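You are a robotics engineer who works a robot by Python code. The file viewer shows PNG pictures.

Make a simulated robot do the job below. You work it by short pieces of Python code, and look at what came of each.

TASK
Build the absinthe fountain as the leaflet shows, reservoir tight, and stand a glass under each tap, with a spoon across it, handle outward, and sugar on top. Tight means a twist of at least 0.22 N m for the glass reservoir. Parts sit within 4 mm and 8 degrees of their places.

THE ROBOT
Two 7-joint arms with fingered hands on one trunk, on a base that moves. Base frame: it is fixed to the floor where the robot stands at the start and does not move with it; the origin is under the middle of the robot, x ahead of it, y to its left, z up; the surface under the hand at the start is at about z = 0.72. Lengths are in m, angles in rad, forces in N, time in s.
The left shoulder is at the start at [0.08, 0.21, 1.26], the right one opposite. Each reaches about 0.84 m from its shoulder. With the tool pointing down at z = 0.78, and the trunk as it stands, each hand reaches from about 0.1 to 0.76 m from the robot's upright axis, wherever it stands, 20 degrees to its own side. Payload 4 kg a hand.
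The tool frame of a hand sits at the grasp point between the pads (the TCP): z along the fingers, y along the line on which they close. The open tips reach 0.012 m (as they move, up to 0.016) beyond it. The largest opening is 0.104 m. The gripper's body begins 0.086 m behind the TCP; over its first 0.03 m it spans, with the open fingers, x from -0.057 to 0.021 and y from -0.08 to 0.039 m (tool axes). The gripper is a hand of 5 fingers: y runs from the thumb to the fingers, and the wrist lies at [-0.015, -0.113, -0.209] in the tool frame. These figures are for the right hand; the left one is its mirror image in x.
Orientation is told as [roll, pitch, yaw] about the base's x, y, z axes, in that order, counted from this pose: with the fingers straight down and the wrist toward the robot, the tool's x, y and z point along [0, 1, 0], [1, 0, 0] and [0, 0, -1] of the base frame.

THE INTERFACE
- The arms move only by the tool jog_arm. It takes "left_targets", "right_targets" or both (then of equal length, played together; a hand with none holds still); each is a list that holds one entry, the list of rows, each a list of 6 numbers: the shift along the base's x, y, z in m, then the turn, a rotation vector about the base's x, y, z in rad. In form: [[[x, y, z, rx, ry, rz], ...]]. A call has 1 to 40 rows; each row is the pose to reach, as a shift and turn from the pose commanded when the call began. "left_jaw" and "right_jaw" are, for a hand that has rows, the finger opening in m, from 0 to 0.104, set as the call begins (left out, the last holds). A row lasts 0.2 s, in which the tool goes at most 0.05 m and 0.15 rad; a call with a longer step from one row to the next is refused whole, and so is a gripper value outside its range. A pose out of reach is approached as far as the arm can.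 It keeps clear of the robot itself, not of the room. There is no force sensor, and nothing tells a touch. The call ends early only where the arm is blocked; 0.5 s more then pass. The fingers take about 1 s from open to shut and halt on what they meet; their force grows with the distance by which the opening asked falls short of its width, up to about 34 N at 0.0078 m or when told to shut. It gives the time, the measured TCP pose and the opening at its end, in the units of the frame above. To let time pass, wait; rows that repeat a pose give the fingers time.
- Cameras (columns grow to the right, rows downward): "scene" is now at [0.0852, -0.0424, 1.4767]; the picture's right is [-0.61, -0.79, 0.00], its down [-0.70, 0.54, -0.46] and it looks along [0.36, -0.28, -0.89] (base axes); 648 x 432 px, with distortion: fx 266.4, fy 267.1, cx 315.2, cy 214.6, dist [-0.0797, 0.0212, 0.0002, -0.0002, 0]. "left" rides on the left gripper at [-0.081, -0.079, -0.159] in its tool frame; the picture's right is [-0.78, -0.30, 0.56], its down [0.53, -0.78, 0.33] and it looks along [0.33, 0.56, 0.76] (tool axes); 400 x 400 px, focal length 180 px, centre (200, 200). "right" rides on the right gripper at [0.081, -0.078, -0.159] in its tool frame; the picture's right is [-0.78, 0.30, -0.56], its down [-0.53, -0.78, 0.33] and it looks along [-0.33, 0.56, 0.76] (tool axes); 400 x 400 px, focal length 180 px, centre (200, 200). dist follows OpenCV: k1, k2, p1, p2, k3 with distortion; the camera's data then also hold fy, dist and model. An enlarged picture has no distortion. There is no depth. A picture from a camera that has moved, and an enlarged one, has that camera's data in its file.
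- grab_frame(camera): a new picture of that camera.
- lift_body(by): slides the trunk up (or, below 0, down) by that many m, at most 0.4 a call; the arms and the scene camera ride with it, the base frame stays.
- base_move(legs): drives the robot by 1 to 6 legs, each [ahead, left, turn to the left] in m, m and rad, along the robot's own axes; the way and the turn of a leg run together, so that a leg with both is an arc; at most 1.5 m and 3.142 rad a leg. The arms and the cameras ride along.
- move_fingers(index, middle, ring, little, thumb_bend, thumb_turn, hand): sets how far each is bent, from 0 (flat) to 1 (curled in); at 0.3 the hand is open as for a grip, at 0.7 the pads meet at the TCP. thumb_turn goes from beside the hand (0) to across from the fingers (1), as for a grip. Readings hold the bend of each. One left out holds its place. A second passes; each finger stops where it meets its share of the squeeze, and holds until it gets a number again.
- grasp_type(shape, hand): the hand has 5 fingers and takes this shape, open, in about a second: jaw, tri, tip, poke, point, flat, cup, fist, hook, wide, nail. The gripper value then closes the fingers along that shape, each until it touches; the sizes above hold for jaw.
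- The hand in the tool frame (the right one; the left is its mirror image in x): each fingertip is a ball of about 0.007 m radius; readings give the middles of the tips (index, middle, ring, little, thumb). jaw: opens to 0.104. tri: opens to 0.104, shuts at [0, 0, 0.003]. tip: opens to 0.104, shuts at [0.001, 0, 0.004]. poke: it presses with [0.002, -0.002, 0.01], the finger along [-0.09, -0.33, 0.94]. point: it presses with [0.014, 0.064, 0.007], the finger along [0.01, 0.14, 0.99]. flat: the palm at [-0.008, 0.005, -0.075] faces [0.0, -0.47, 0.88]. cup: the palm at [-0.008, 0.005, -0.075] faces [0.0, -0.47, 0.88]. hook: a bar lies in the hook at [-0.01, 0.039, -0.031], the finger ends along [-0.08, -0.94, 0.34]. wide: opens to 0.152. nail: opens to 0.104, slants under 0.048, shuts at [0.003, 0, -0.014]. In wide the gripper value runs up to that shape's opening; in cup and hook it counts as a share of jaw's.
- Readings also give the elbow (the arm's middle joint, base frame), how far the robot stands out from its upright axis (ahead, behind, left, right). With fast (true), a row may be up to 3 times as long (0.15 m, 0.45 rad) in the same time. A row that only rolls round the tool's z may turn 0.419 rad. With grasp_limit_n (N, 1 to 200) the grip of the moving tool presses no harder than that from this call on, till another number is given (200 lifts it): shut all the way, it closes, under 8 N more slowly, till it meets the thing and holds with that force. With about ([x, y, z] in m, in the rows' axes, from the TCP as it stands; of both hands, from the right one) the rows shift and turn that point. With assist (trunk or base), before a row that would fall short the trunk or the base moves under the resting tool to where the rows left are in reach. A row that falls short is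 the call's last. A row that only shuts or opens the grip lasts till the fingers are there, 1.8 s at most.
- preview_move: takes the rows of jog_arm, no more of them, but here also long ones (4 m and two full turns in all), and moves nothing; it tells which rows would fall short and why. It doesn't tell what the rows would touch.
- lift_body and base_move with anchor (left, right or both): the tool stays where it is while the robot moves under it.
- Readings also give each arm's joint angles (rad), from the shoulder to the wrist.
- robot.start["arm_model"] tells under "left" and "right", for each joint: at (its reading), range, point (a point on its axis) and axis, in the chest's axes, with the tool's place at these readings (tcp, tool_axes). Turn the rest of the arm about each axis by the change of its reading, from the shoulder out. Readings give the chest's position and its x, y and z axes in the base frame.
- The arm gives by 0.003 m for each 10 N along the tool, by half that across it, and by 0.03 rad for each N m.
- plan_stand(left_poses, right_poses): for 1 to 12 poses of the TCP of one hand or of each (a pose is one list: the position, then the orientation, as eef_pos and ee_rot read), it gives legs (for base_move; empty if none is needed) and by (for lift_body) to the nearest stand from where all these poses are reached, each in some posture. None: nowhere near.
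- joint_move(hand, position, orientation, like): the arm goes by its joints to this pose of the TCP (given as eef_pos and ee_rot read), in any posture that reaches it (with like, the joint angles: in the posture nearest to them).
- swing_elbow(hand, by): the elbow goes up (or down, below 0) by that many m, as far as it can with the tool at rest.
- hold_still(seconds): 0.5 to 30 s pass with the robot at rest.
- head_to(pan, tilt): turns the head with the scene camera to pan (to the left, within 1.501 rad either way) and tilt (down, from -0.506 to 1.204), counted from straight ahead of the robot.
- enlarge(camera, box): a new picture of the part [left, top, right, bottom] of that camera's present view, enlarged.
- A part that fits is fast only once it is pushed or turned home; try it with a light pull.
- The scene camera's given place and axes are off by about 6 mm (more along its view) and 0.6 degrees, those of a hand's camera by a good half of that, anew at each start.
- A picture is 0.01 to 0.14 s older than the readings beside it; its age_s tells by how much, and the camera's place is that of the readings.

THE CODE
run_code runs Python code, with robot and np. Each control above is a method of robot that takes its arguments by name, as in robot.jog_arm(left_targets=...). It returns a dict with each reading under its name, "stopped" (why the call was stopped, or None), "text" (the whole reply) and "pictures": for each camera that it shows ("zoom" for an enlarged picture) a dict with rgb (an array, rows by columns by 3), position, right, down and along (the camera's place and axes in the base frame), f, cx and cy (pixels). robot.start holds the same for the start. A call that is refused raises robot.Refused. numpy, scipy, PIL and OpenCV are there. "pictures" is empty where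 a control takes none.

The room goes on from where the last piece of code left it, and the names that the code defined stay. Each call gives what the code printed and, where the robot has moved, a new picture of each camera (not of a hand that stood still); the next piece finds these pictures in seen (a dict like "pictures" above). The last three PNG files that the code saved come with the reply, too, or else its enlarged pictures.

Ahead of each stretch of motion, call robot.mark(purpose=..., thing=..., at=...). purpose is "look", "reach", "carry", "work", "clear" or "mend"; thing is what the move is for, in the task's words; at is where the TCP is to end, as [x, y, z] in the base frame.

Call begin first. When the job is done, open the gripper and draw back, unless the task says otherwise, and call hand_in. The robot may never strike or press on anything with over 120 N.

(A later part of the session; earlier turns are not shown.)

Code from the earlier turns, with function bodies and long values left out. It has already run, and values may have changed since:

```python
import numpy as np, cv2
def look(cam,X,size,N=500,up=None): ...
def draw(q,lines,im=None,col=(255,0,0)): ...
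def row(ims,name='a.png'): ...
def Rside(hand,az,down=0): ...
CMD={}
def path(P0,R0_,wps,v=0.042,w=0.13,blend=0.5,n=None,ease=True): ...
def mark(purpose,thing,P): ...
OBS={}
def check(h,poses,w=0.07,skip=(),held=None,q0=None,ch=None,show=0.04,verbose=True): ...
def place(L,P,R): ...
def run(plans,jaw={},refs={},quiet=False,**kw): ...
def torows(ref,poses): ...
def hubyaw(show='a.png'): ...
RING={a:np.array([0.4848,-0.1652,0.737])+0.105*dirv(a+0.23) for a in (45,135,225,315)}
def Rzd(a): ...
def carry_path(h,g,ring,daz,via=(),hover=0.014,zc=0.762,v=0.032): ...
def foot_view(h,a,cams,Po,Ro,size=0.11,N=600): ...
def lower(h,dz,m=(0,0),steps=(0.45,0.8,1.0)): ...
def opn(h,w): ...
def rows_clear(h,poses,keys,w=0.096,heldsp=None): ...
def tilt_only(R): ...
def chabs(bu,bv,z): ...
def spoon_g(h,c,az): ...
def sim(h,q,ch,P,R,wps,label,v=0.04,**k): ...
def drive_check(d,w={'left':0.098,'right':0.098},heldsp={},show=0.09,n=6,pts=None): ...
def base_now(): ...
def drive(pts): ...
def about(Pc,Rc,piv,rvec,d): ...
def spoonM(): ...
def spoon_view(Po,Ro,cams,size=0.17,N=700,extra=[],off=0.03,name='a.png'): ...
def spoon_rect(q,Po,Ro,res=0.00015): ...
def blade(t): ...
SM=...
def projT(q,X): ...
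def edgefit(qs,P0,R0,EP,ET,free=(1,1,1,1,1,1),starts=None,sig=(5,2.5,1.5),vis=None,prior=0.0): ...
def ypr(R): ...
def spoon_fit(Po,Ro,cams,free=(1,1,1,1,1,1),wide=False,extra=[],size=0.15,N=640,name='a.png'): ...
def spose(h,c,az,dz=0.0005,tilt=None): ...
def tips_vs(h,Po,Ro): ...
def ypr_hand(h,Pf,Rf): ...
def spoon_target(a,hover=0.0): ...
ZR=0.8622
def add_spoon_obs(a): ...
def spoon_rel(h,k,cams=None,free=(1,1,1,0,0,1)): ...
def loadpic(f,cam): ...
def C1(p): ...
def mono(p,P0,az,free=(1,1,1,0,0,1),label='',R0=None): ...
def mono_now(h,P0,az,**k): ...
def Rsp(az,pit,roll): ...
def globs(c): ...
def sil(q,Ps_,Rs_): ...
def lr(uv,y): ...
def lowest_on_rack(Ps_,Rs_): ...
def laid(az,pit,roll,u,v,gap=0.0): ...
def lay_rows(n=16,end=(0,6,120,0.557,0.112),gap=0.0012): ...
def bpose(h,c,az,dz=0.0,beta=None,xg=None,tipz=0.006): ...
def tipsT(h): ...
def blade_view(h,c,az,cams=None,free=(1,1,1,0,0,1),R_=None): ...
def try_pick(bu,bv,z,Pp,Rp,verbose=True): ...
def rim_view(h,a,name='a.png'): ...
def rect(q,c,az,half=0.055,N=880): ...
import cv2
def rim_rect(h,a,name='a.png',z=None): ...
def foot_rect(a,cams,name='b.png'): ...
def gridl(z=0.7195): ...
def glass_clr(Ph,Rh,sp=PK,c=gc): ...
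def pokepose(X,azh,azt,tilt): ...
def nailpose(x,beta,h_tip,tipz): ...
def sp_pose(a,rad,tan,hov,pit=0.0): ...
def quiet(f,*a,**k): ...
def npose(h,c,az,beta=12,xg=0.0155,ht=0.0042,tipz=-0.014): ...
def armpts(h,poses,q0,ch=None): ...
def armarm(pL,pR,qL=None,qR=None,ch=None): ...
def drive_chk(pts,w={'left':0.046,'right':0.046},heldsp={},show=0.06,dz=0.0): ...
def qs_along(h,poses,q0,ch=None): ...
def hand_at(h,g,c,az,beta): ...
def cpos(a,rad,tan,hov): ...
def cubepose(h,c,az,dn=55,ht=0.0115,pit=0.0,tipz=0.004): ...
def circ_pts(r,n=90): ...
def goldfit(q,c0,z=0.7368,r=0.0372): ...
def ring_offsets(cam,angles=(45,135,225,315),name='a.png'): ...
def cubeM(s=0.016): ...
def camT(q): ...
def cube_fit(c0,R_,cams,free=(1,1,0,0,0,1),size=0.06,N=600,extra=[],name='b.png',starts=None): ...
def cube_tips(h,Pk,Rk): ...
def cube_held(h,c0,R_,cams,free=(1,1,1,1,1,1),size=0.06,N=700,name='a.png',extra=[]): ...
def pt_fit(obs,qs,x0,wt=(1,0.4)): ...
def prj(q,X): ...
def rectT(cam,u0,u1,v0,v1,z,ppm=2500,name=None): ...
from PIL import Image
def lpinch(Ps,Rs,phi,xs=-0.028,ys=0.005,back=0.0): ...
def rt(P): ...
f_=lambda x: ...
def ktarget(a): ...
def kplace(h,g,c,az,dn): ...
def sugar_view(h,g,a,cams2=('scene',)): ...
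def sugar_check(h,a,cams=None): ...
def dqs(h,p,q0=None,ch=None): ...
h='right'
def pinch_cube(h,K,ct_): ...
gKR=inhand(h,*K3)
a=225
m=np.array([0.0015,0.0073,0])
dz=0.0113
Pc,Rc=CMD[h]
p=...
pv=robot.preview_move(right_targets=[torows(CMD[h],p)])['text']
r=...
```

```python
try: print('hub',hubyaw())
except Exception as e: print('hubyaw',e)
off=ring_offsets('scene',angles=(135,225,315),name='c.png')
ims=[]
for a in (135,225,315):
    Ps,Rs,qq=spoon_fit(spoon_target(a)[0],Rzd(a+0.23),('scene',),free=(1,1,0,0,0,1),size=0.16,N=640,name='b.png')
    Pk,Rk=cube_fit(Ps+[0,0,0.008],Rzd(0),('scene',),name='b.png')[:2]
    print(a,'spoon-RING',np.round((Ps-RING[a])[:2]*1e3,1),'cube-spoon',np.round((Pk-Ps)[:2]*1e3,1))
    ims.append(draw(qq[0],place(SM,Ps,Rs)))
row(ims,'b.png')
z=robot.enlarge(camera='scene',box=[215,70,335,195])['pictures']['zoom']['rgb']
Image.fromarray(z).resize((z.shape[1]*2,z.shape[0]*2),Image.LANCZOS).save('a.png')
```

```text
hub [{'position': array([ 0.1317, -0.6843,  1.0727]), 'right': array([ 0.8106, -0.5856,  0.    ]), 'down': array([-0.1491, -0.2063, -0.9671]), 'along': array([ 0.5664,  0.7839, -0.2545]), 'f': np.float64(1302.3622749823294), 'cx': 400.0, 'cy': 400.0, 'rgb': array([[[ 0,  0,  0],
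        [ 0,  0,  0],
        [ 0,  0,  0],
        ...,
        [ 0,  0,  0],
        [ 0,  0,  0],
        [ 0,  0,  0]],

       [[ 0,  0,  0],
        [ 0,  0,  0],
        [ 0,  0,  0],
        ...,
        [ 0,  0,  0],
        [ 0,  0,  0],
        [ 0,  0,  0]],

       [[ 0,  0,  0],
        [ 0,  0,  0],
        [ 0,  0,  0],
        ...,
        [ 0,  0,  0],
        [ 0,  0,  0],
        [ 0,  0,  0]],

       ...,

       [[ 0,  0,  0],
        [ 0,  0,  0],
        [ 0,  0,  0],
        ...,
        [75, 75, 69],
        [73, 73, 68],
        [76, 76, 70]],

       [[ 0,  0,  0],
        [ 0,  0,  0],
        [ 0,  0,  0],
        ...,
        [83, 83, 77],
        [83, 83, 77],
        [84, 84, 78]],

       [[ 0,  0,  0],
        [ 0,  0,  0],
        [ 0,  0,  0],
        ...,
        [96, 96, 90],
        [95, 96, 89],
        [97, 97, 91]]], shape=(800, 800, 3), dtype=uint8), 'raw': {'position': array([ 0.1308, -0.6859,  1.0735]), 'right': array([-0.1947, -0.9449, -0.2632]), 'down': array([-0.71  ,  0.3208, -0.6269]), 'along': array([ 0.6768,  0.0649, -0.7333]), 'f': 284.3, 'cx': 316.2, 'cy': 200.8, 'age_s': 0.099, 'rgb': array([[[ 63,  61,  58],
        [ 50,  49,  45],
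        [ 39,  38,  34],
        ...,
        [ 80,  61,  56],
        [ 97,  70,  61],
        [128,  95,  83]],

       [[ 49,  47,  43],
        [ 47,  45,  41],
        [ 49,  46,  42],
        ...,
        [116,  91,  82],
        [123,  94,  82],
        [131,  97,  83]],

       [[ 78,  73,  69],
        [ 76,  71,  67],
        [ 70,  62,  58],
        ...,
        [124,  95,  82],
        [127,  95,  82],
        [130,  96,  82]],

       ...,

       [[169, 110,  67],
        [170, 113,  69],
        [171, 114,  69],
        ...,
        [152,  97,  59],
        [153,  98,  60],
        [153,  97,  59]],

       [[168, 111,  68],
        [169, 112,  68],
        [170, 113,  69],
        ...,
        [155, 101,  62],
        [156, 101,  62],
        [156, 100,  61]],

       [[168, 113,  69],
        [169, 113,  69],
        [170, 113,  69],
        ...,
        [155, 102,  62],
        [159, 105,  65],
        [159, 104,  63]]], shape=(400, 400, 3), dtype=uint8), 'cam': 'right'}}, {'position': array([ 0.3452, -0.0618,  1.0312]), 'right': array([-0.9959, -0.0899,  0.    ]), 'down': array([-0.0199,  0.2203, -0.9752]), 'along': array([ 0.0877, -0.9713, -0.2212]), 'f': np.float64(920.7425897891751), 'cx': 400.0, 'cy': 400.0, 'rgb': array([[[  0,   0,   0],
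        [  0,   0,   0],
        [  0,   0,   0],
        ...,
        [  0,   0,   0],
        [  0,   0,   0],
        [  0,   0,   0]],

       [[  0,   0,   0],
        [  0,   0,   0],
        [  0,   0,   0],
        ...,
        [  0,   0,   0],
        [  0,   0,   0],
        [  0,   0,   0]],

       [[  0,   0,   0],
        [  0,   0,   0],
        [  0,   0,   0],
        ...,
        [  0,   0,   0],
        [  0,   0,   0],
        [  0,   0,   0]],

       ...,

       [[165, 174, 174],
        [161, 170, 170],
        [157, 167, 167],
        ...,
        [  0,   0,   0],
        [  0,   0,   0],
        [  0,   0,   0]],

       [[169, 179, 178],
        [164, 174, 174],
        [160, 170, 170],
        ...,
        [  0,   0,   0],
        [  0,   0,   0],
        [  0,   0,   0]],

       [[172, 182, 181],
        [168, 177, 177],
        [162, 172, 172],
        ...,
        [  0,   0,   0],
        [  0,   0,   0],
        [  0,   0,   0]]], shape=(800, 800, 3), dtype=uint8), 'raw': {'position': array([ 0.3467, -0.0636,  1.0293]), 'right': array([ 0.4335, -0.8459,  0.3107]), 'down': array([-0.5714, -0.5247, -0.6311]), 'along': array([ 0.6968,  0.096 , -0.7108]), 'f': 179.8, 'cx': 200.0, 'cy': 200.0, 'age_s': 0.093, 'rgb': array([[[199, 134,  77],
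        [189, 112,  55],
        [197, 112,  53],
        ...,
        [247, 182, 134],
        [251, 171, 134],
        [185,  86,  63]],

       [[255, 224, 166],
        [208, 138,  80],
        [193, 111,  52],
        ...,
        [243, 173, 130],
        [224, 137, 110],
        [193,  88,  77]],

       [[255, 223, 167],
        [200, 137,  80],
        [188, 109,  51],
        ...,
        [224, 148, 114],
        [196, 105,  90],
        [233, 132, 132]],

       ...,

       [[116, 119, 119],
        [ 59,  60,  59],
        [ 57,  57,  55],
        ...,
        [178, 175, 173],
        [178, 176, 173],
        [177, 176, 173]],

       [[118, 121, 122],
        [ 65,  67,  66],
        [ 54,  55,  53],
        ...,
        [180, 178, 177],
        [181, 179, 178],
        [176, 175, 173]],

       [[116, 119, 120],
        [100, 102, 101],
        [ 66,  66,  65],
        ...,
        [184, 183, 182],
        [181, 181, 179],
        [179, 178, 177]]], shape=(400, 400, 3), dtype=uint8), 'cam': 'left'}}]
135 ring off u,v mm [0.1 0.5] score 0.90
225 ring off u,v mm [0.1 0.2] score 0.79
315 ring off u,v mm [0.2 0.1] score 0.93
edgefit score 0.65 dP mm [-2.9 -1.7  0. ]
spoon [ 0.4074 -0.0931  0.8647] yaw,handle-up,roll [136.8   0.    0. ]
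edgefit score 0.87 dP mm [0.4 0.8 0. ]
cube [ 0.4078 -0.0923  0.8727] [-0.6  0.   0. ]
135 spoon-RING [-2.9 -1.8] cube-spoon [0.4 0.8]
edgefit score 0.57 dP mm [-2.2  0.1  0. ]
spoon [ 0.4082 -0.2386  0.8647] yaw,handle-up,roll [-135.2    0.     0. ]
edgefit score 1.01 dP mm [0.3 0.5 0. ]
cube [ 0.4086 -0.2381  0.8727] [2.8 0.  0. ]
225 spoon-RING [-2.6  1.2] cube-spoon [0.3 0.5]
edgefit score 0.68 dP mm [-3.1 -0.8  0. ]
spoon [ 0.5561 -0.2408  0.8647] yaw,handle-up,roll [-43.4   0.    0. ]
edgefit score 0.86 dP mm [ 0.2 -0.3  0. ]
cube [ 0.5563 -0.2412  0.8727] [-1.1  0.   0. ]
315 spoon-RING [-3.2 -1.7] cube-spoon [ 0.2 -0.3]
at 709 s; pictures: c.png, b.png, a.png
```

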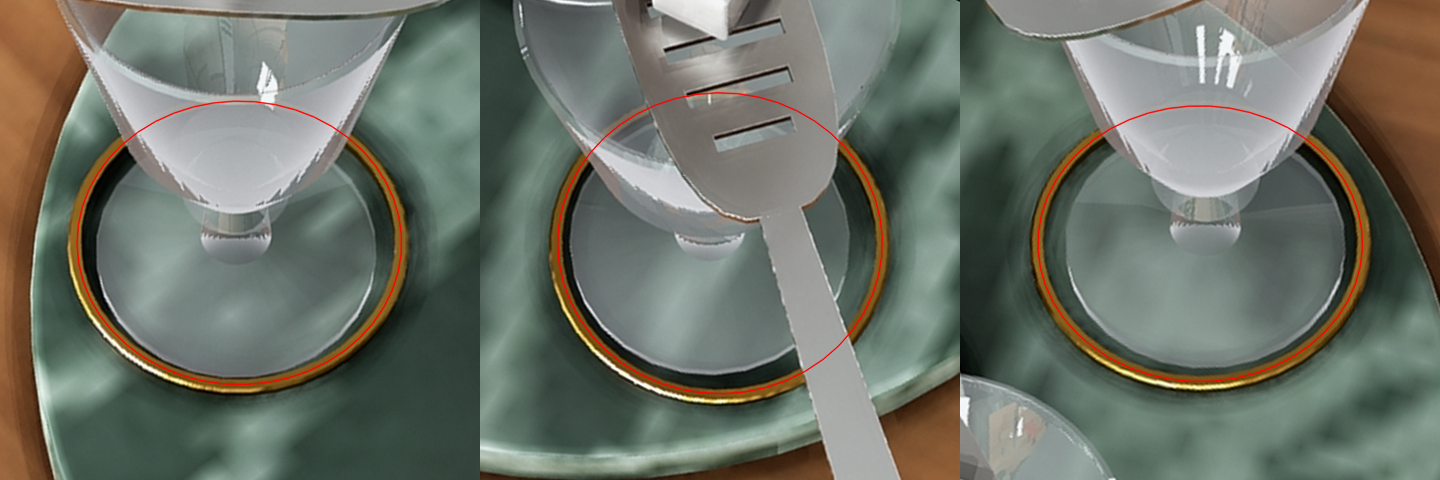

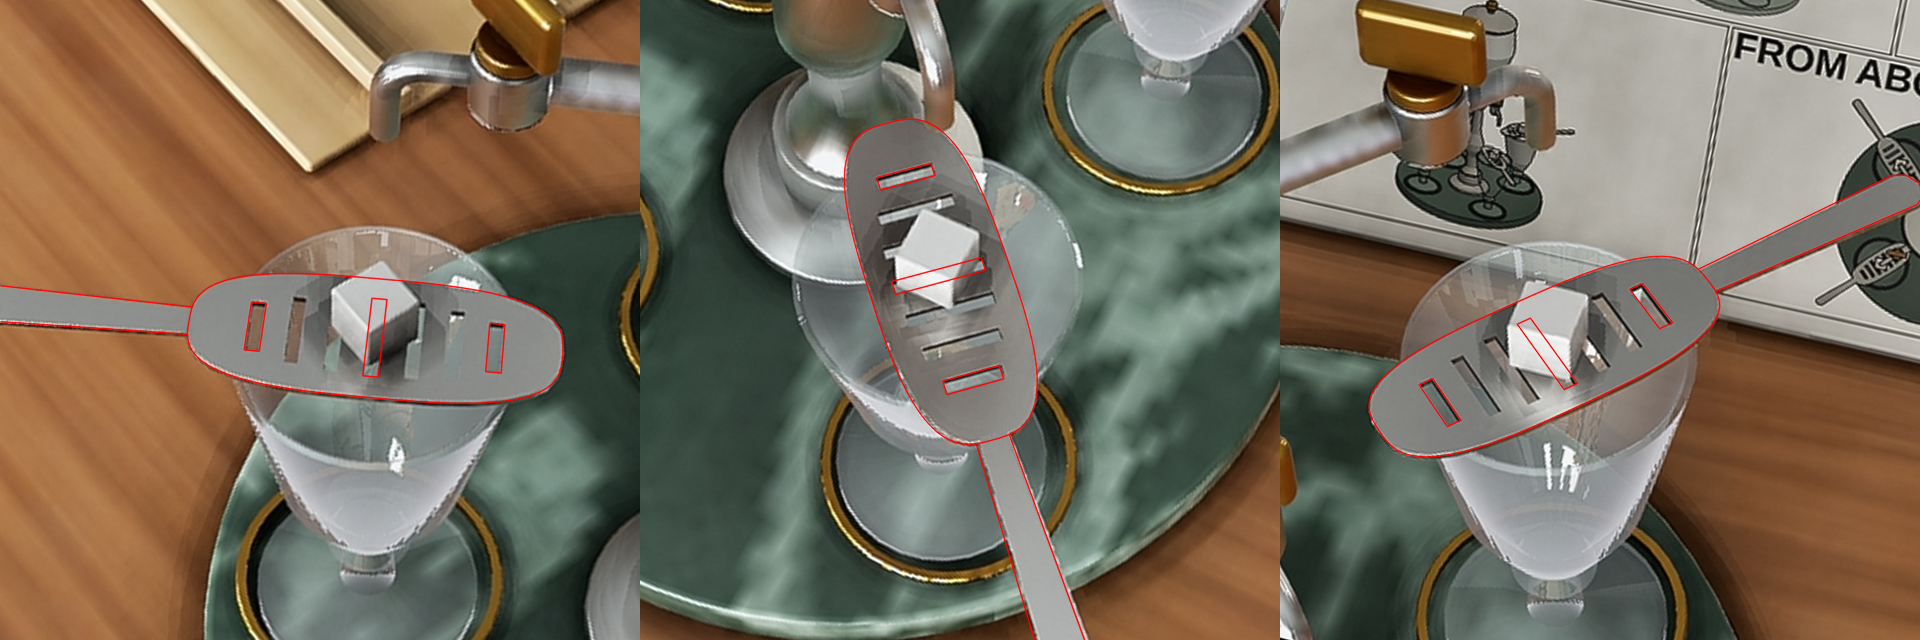

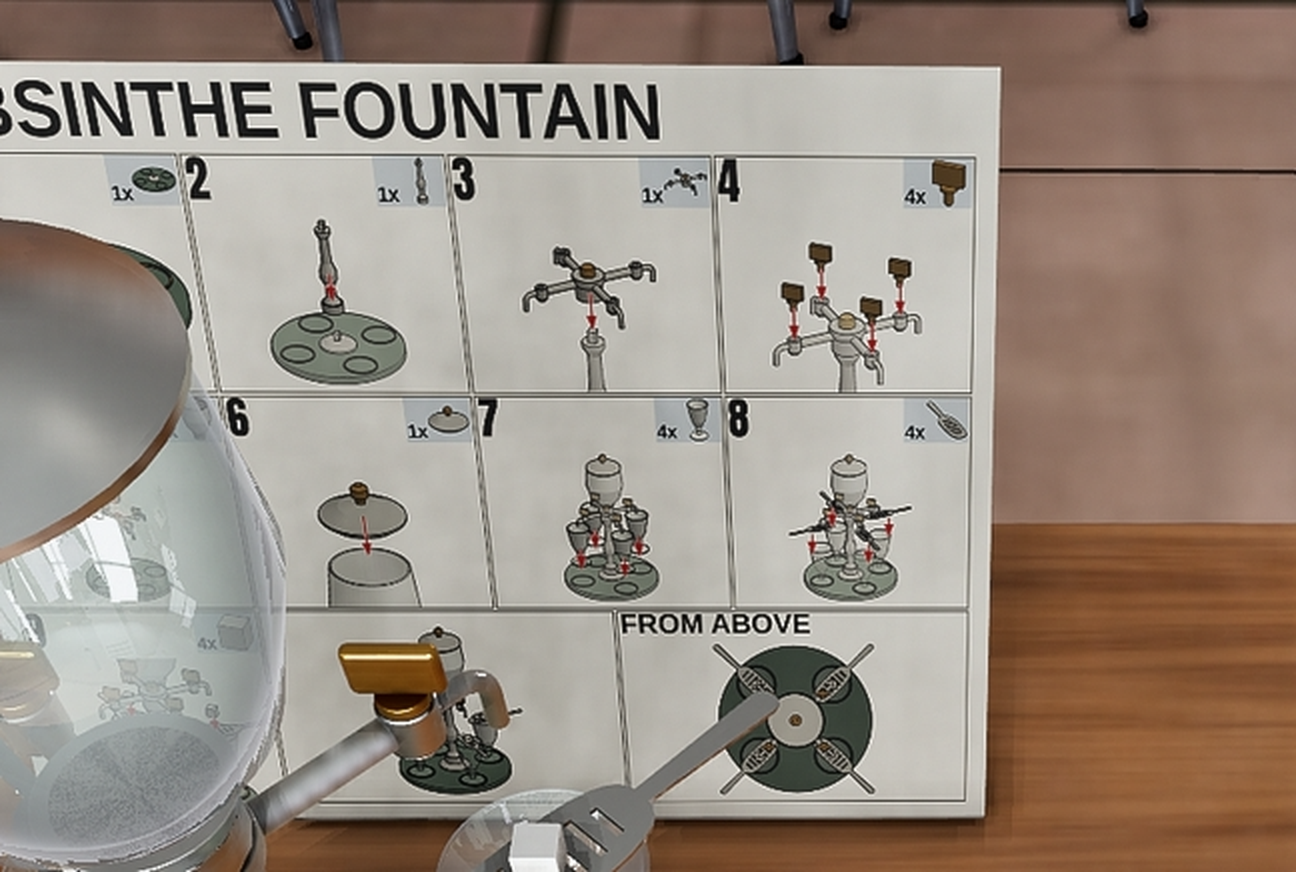

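```python
from scipy.ndimage import map_coordinates, gaussian_filter
def circ_fit(q,c,r0,angs,sign=0,rng=0.005):
    g=gaussian_filter(q['rgb'].astype(float),(1.2,1.2,0))
    def sc(dx,dy,r):
        d=np.c_[np.cos(angs),np.sin(angs),0*angs]; P_=c+[dx,dy,0]
        A=prj(q,P_+(r-0.0005)*d); B=prj(q,P_+(r+0.0005)*d)
        df=np.stack([map_coordinates(g[...,k],[A[:,1],A[:,0]],order=1)-map_coordinates(g[...,k],[B[:,1],B[:,0]],order=1) for k in range(3)],1)
        return np.mean(np.minimum(np.linalg.norm(df,axis=1),25))
    best=max((sc(dx,dy,r),dx,dy,r) for dx in np.arange(-rng,rng+1e-9,0.0004) for dy in np.arange(-rng,rng+1e-9,0.0004) for r in (r0-0.0004,r0,r0+0.0004))
    return best
ims=[];ims2=[]
for a in (135,225,315):
    c=np.r_[RING[a][:2],ZR]; q=look('scene',c,0.13,900)
    an=np.radians(a+np.r_[np.arange(40,141,4),np.arange(220,321,4)])
    s,dx,dy,rr=circ_fit(q,c,0.0367,an)
    Ps,Rs,_=spoon_fit(spoon_target(a)[0],Rzd(a+0.23),('scene',),free=(1,1,0,0,0,1),size=0.16,N=640,name='b.png')
    print(a,'rim-RING',np.round([dx*1e3,dy*1e3],1),'r',rr,'s',round(s,1),'spoon-rim',np.round((Ps-c)[:2]*1e3-[dx*1e3,dy*1e3],1))
    im=rect(q,c,0,half=0.05,N=640); k=6400
    cv2.circle(im,(int(round(320+dx*k)),int(round(320-dy*k))),int(rr*k),(255,0,0),1,cv2.LINE_AA); ims.append(im)
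    c2=np.r_[RING[a][:2],0.737]; q=look('scene',c2,0.13,900); im=rect(q,c2,0,half=0.05,N=640)
    cv2.circle(im,(320,320),int(0.032*k),(255,0,0),1,cv2.LINE_AA); ims2.append(im)
Image.fromarray(np.vstack([np.hstack(ims),np.hstack(ims2)])).save('a.png')
```

```text
edgefit score 0.65 dP mm [-2.9 -1.7  0. ]
spoon [ 0.4074 -0.0931  0.8647] yaw,handle-up,roll [136.8   0.    0. ]
135 rim-RING [-3.4 -2.2] r 0.0367 s 23.4 spoon-rim [0.5 0.4]
edgefit score 0.57 dP mm [-2.2  0.1  0. ]
spoon [ 0.4082 -0.2386  0.8647] yaw,handle-up,roll [-135.2    0.     0. ]
225 rim-RING [-2.6  1.8] r 0.0367 s 23.5 spoon-rim [-0.  -0.6]
edgefit score 0.68 dP mm [-3.1 -0.8  0. ]
spoon [ 0.5561 -0.2408  0.8647] yaw,handle-up,roll [-43.4   0.    0. ]
315 rim-RING [-1.4 -1.8] r 0.0367 s 23.8 spoon-rim [-1.8  0.1]
at 709 s; pictures: b.png, a.png
```

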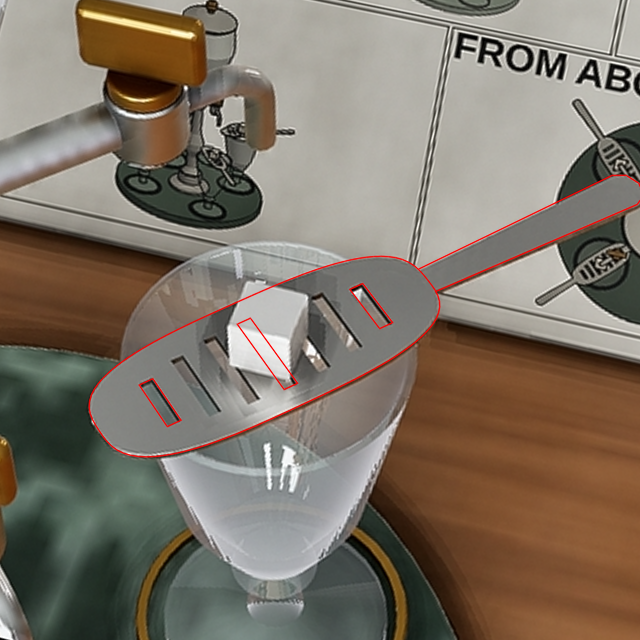

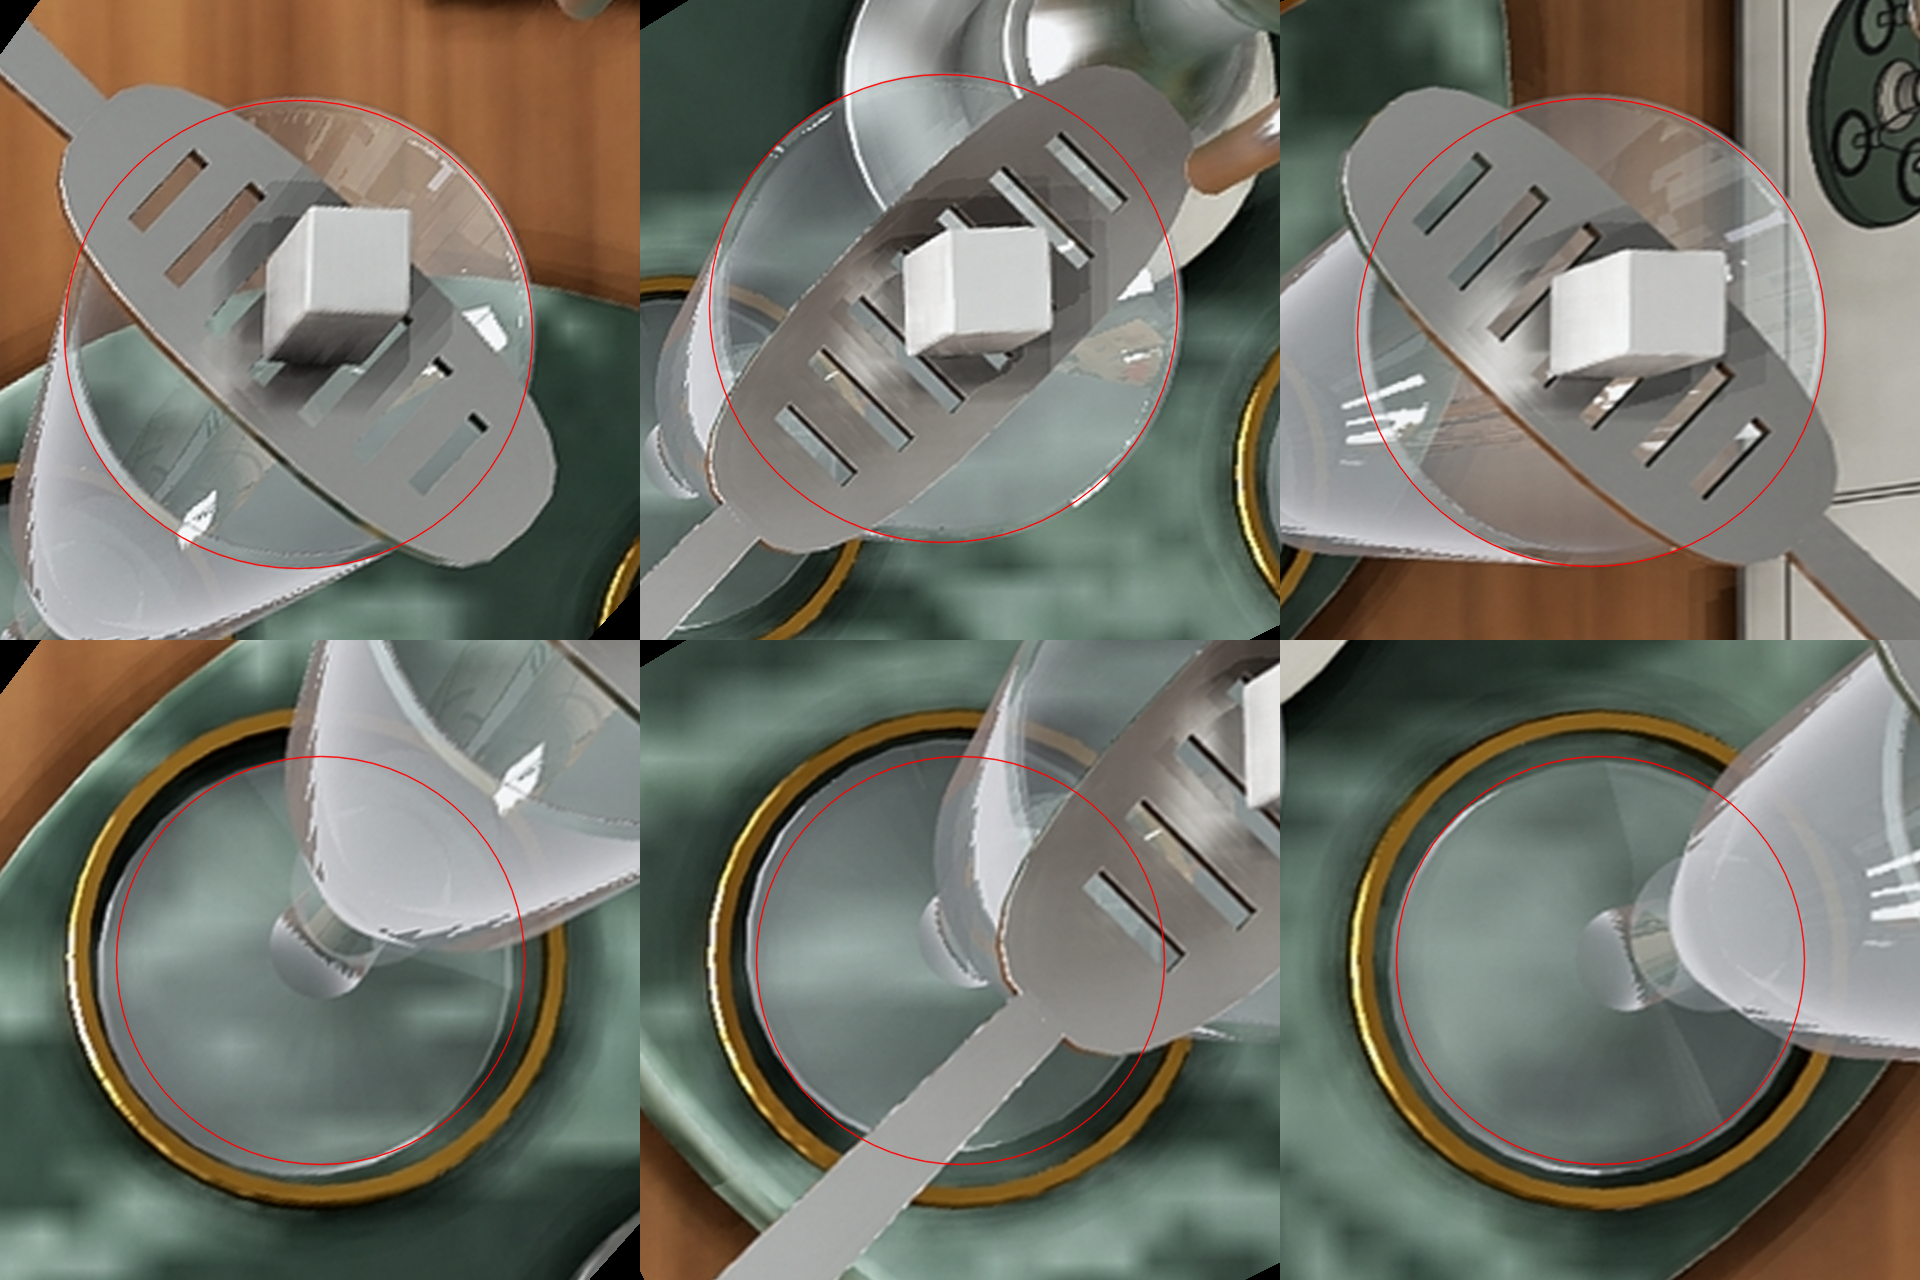

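Request:
hand_in()

```text
Handed in.
```

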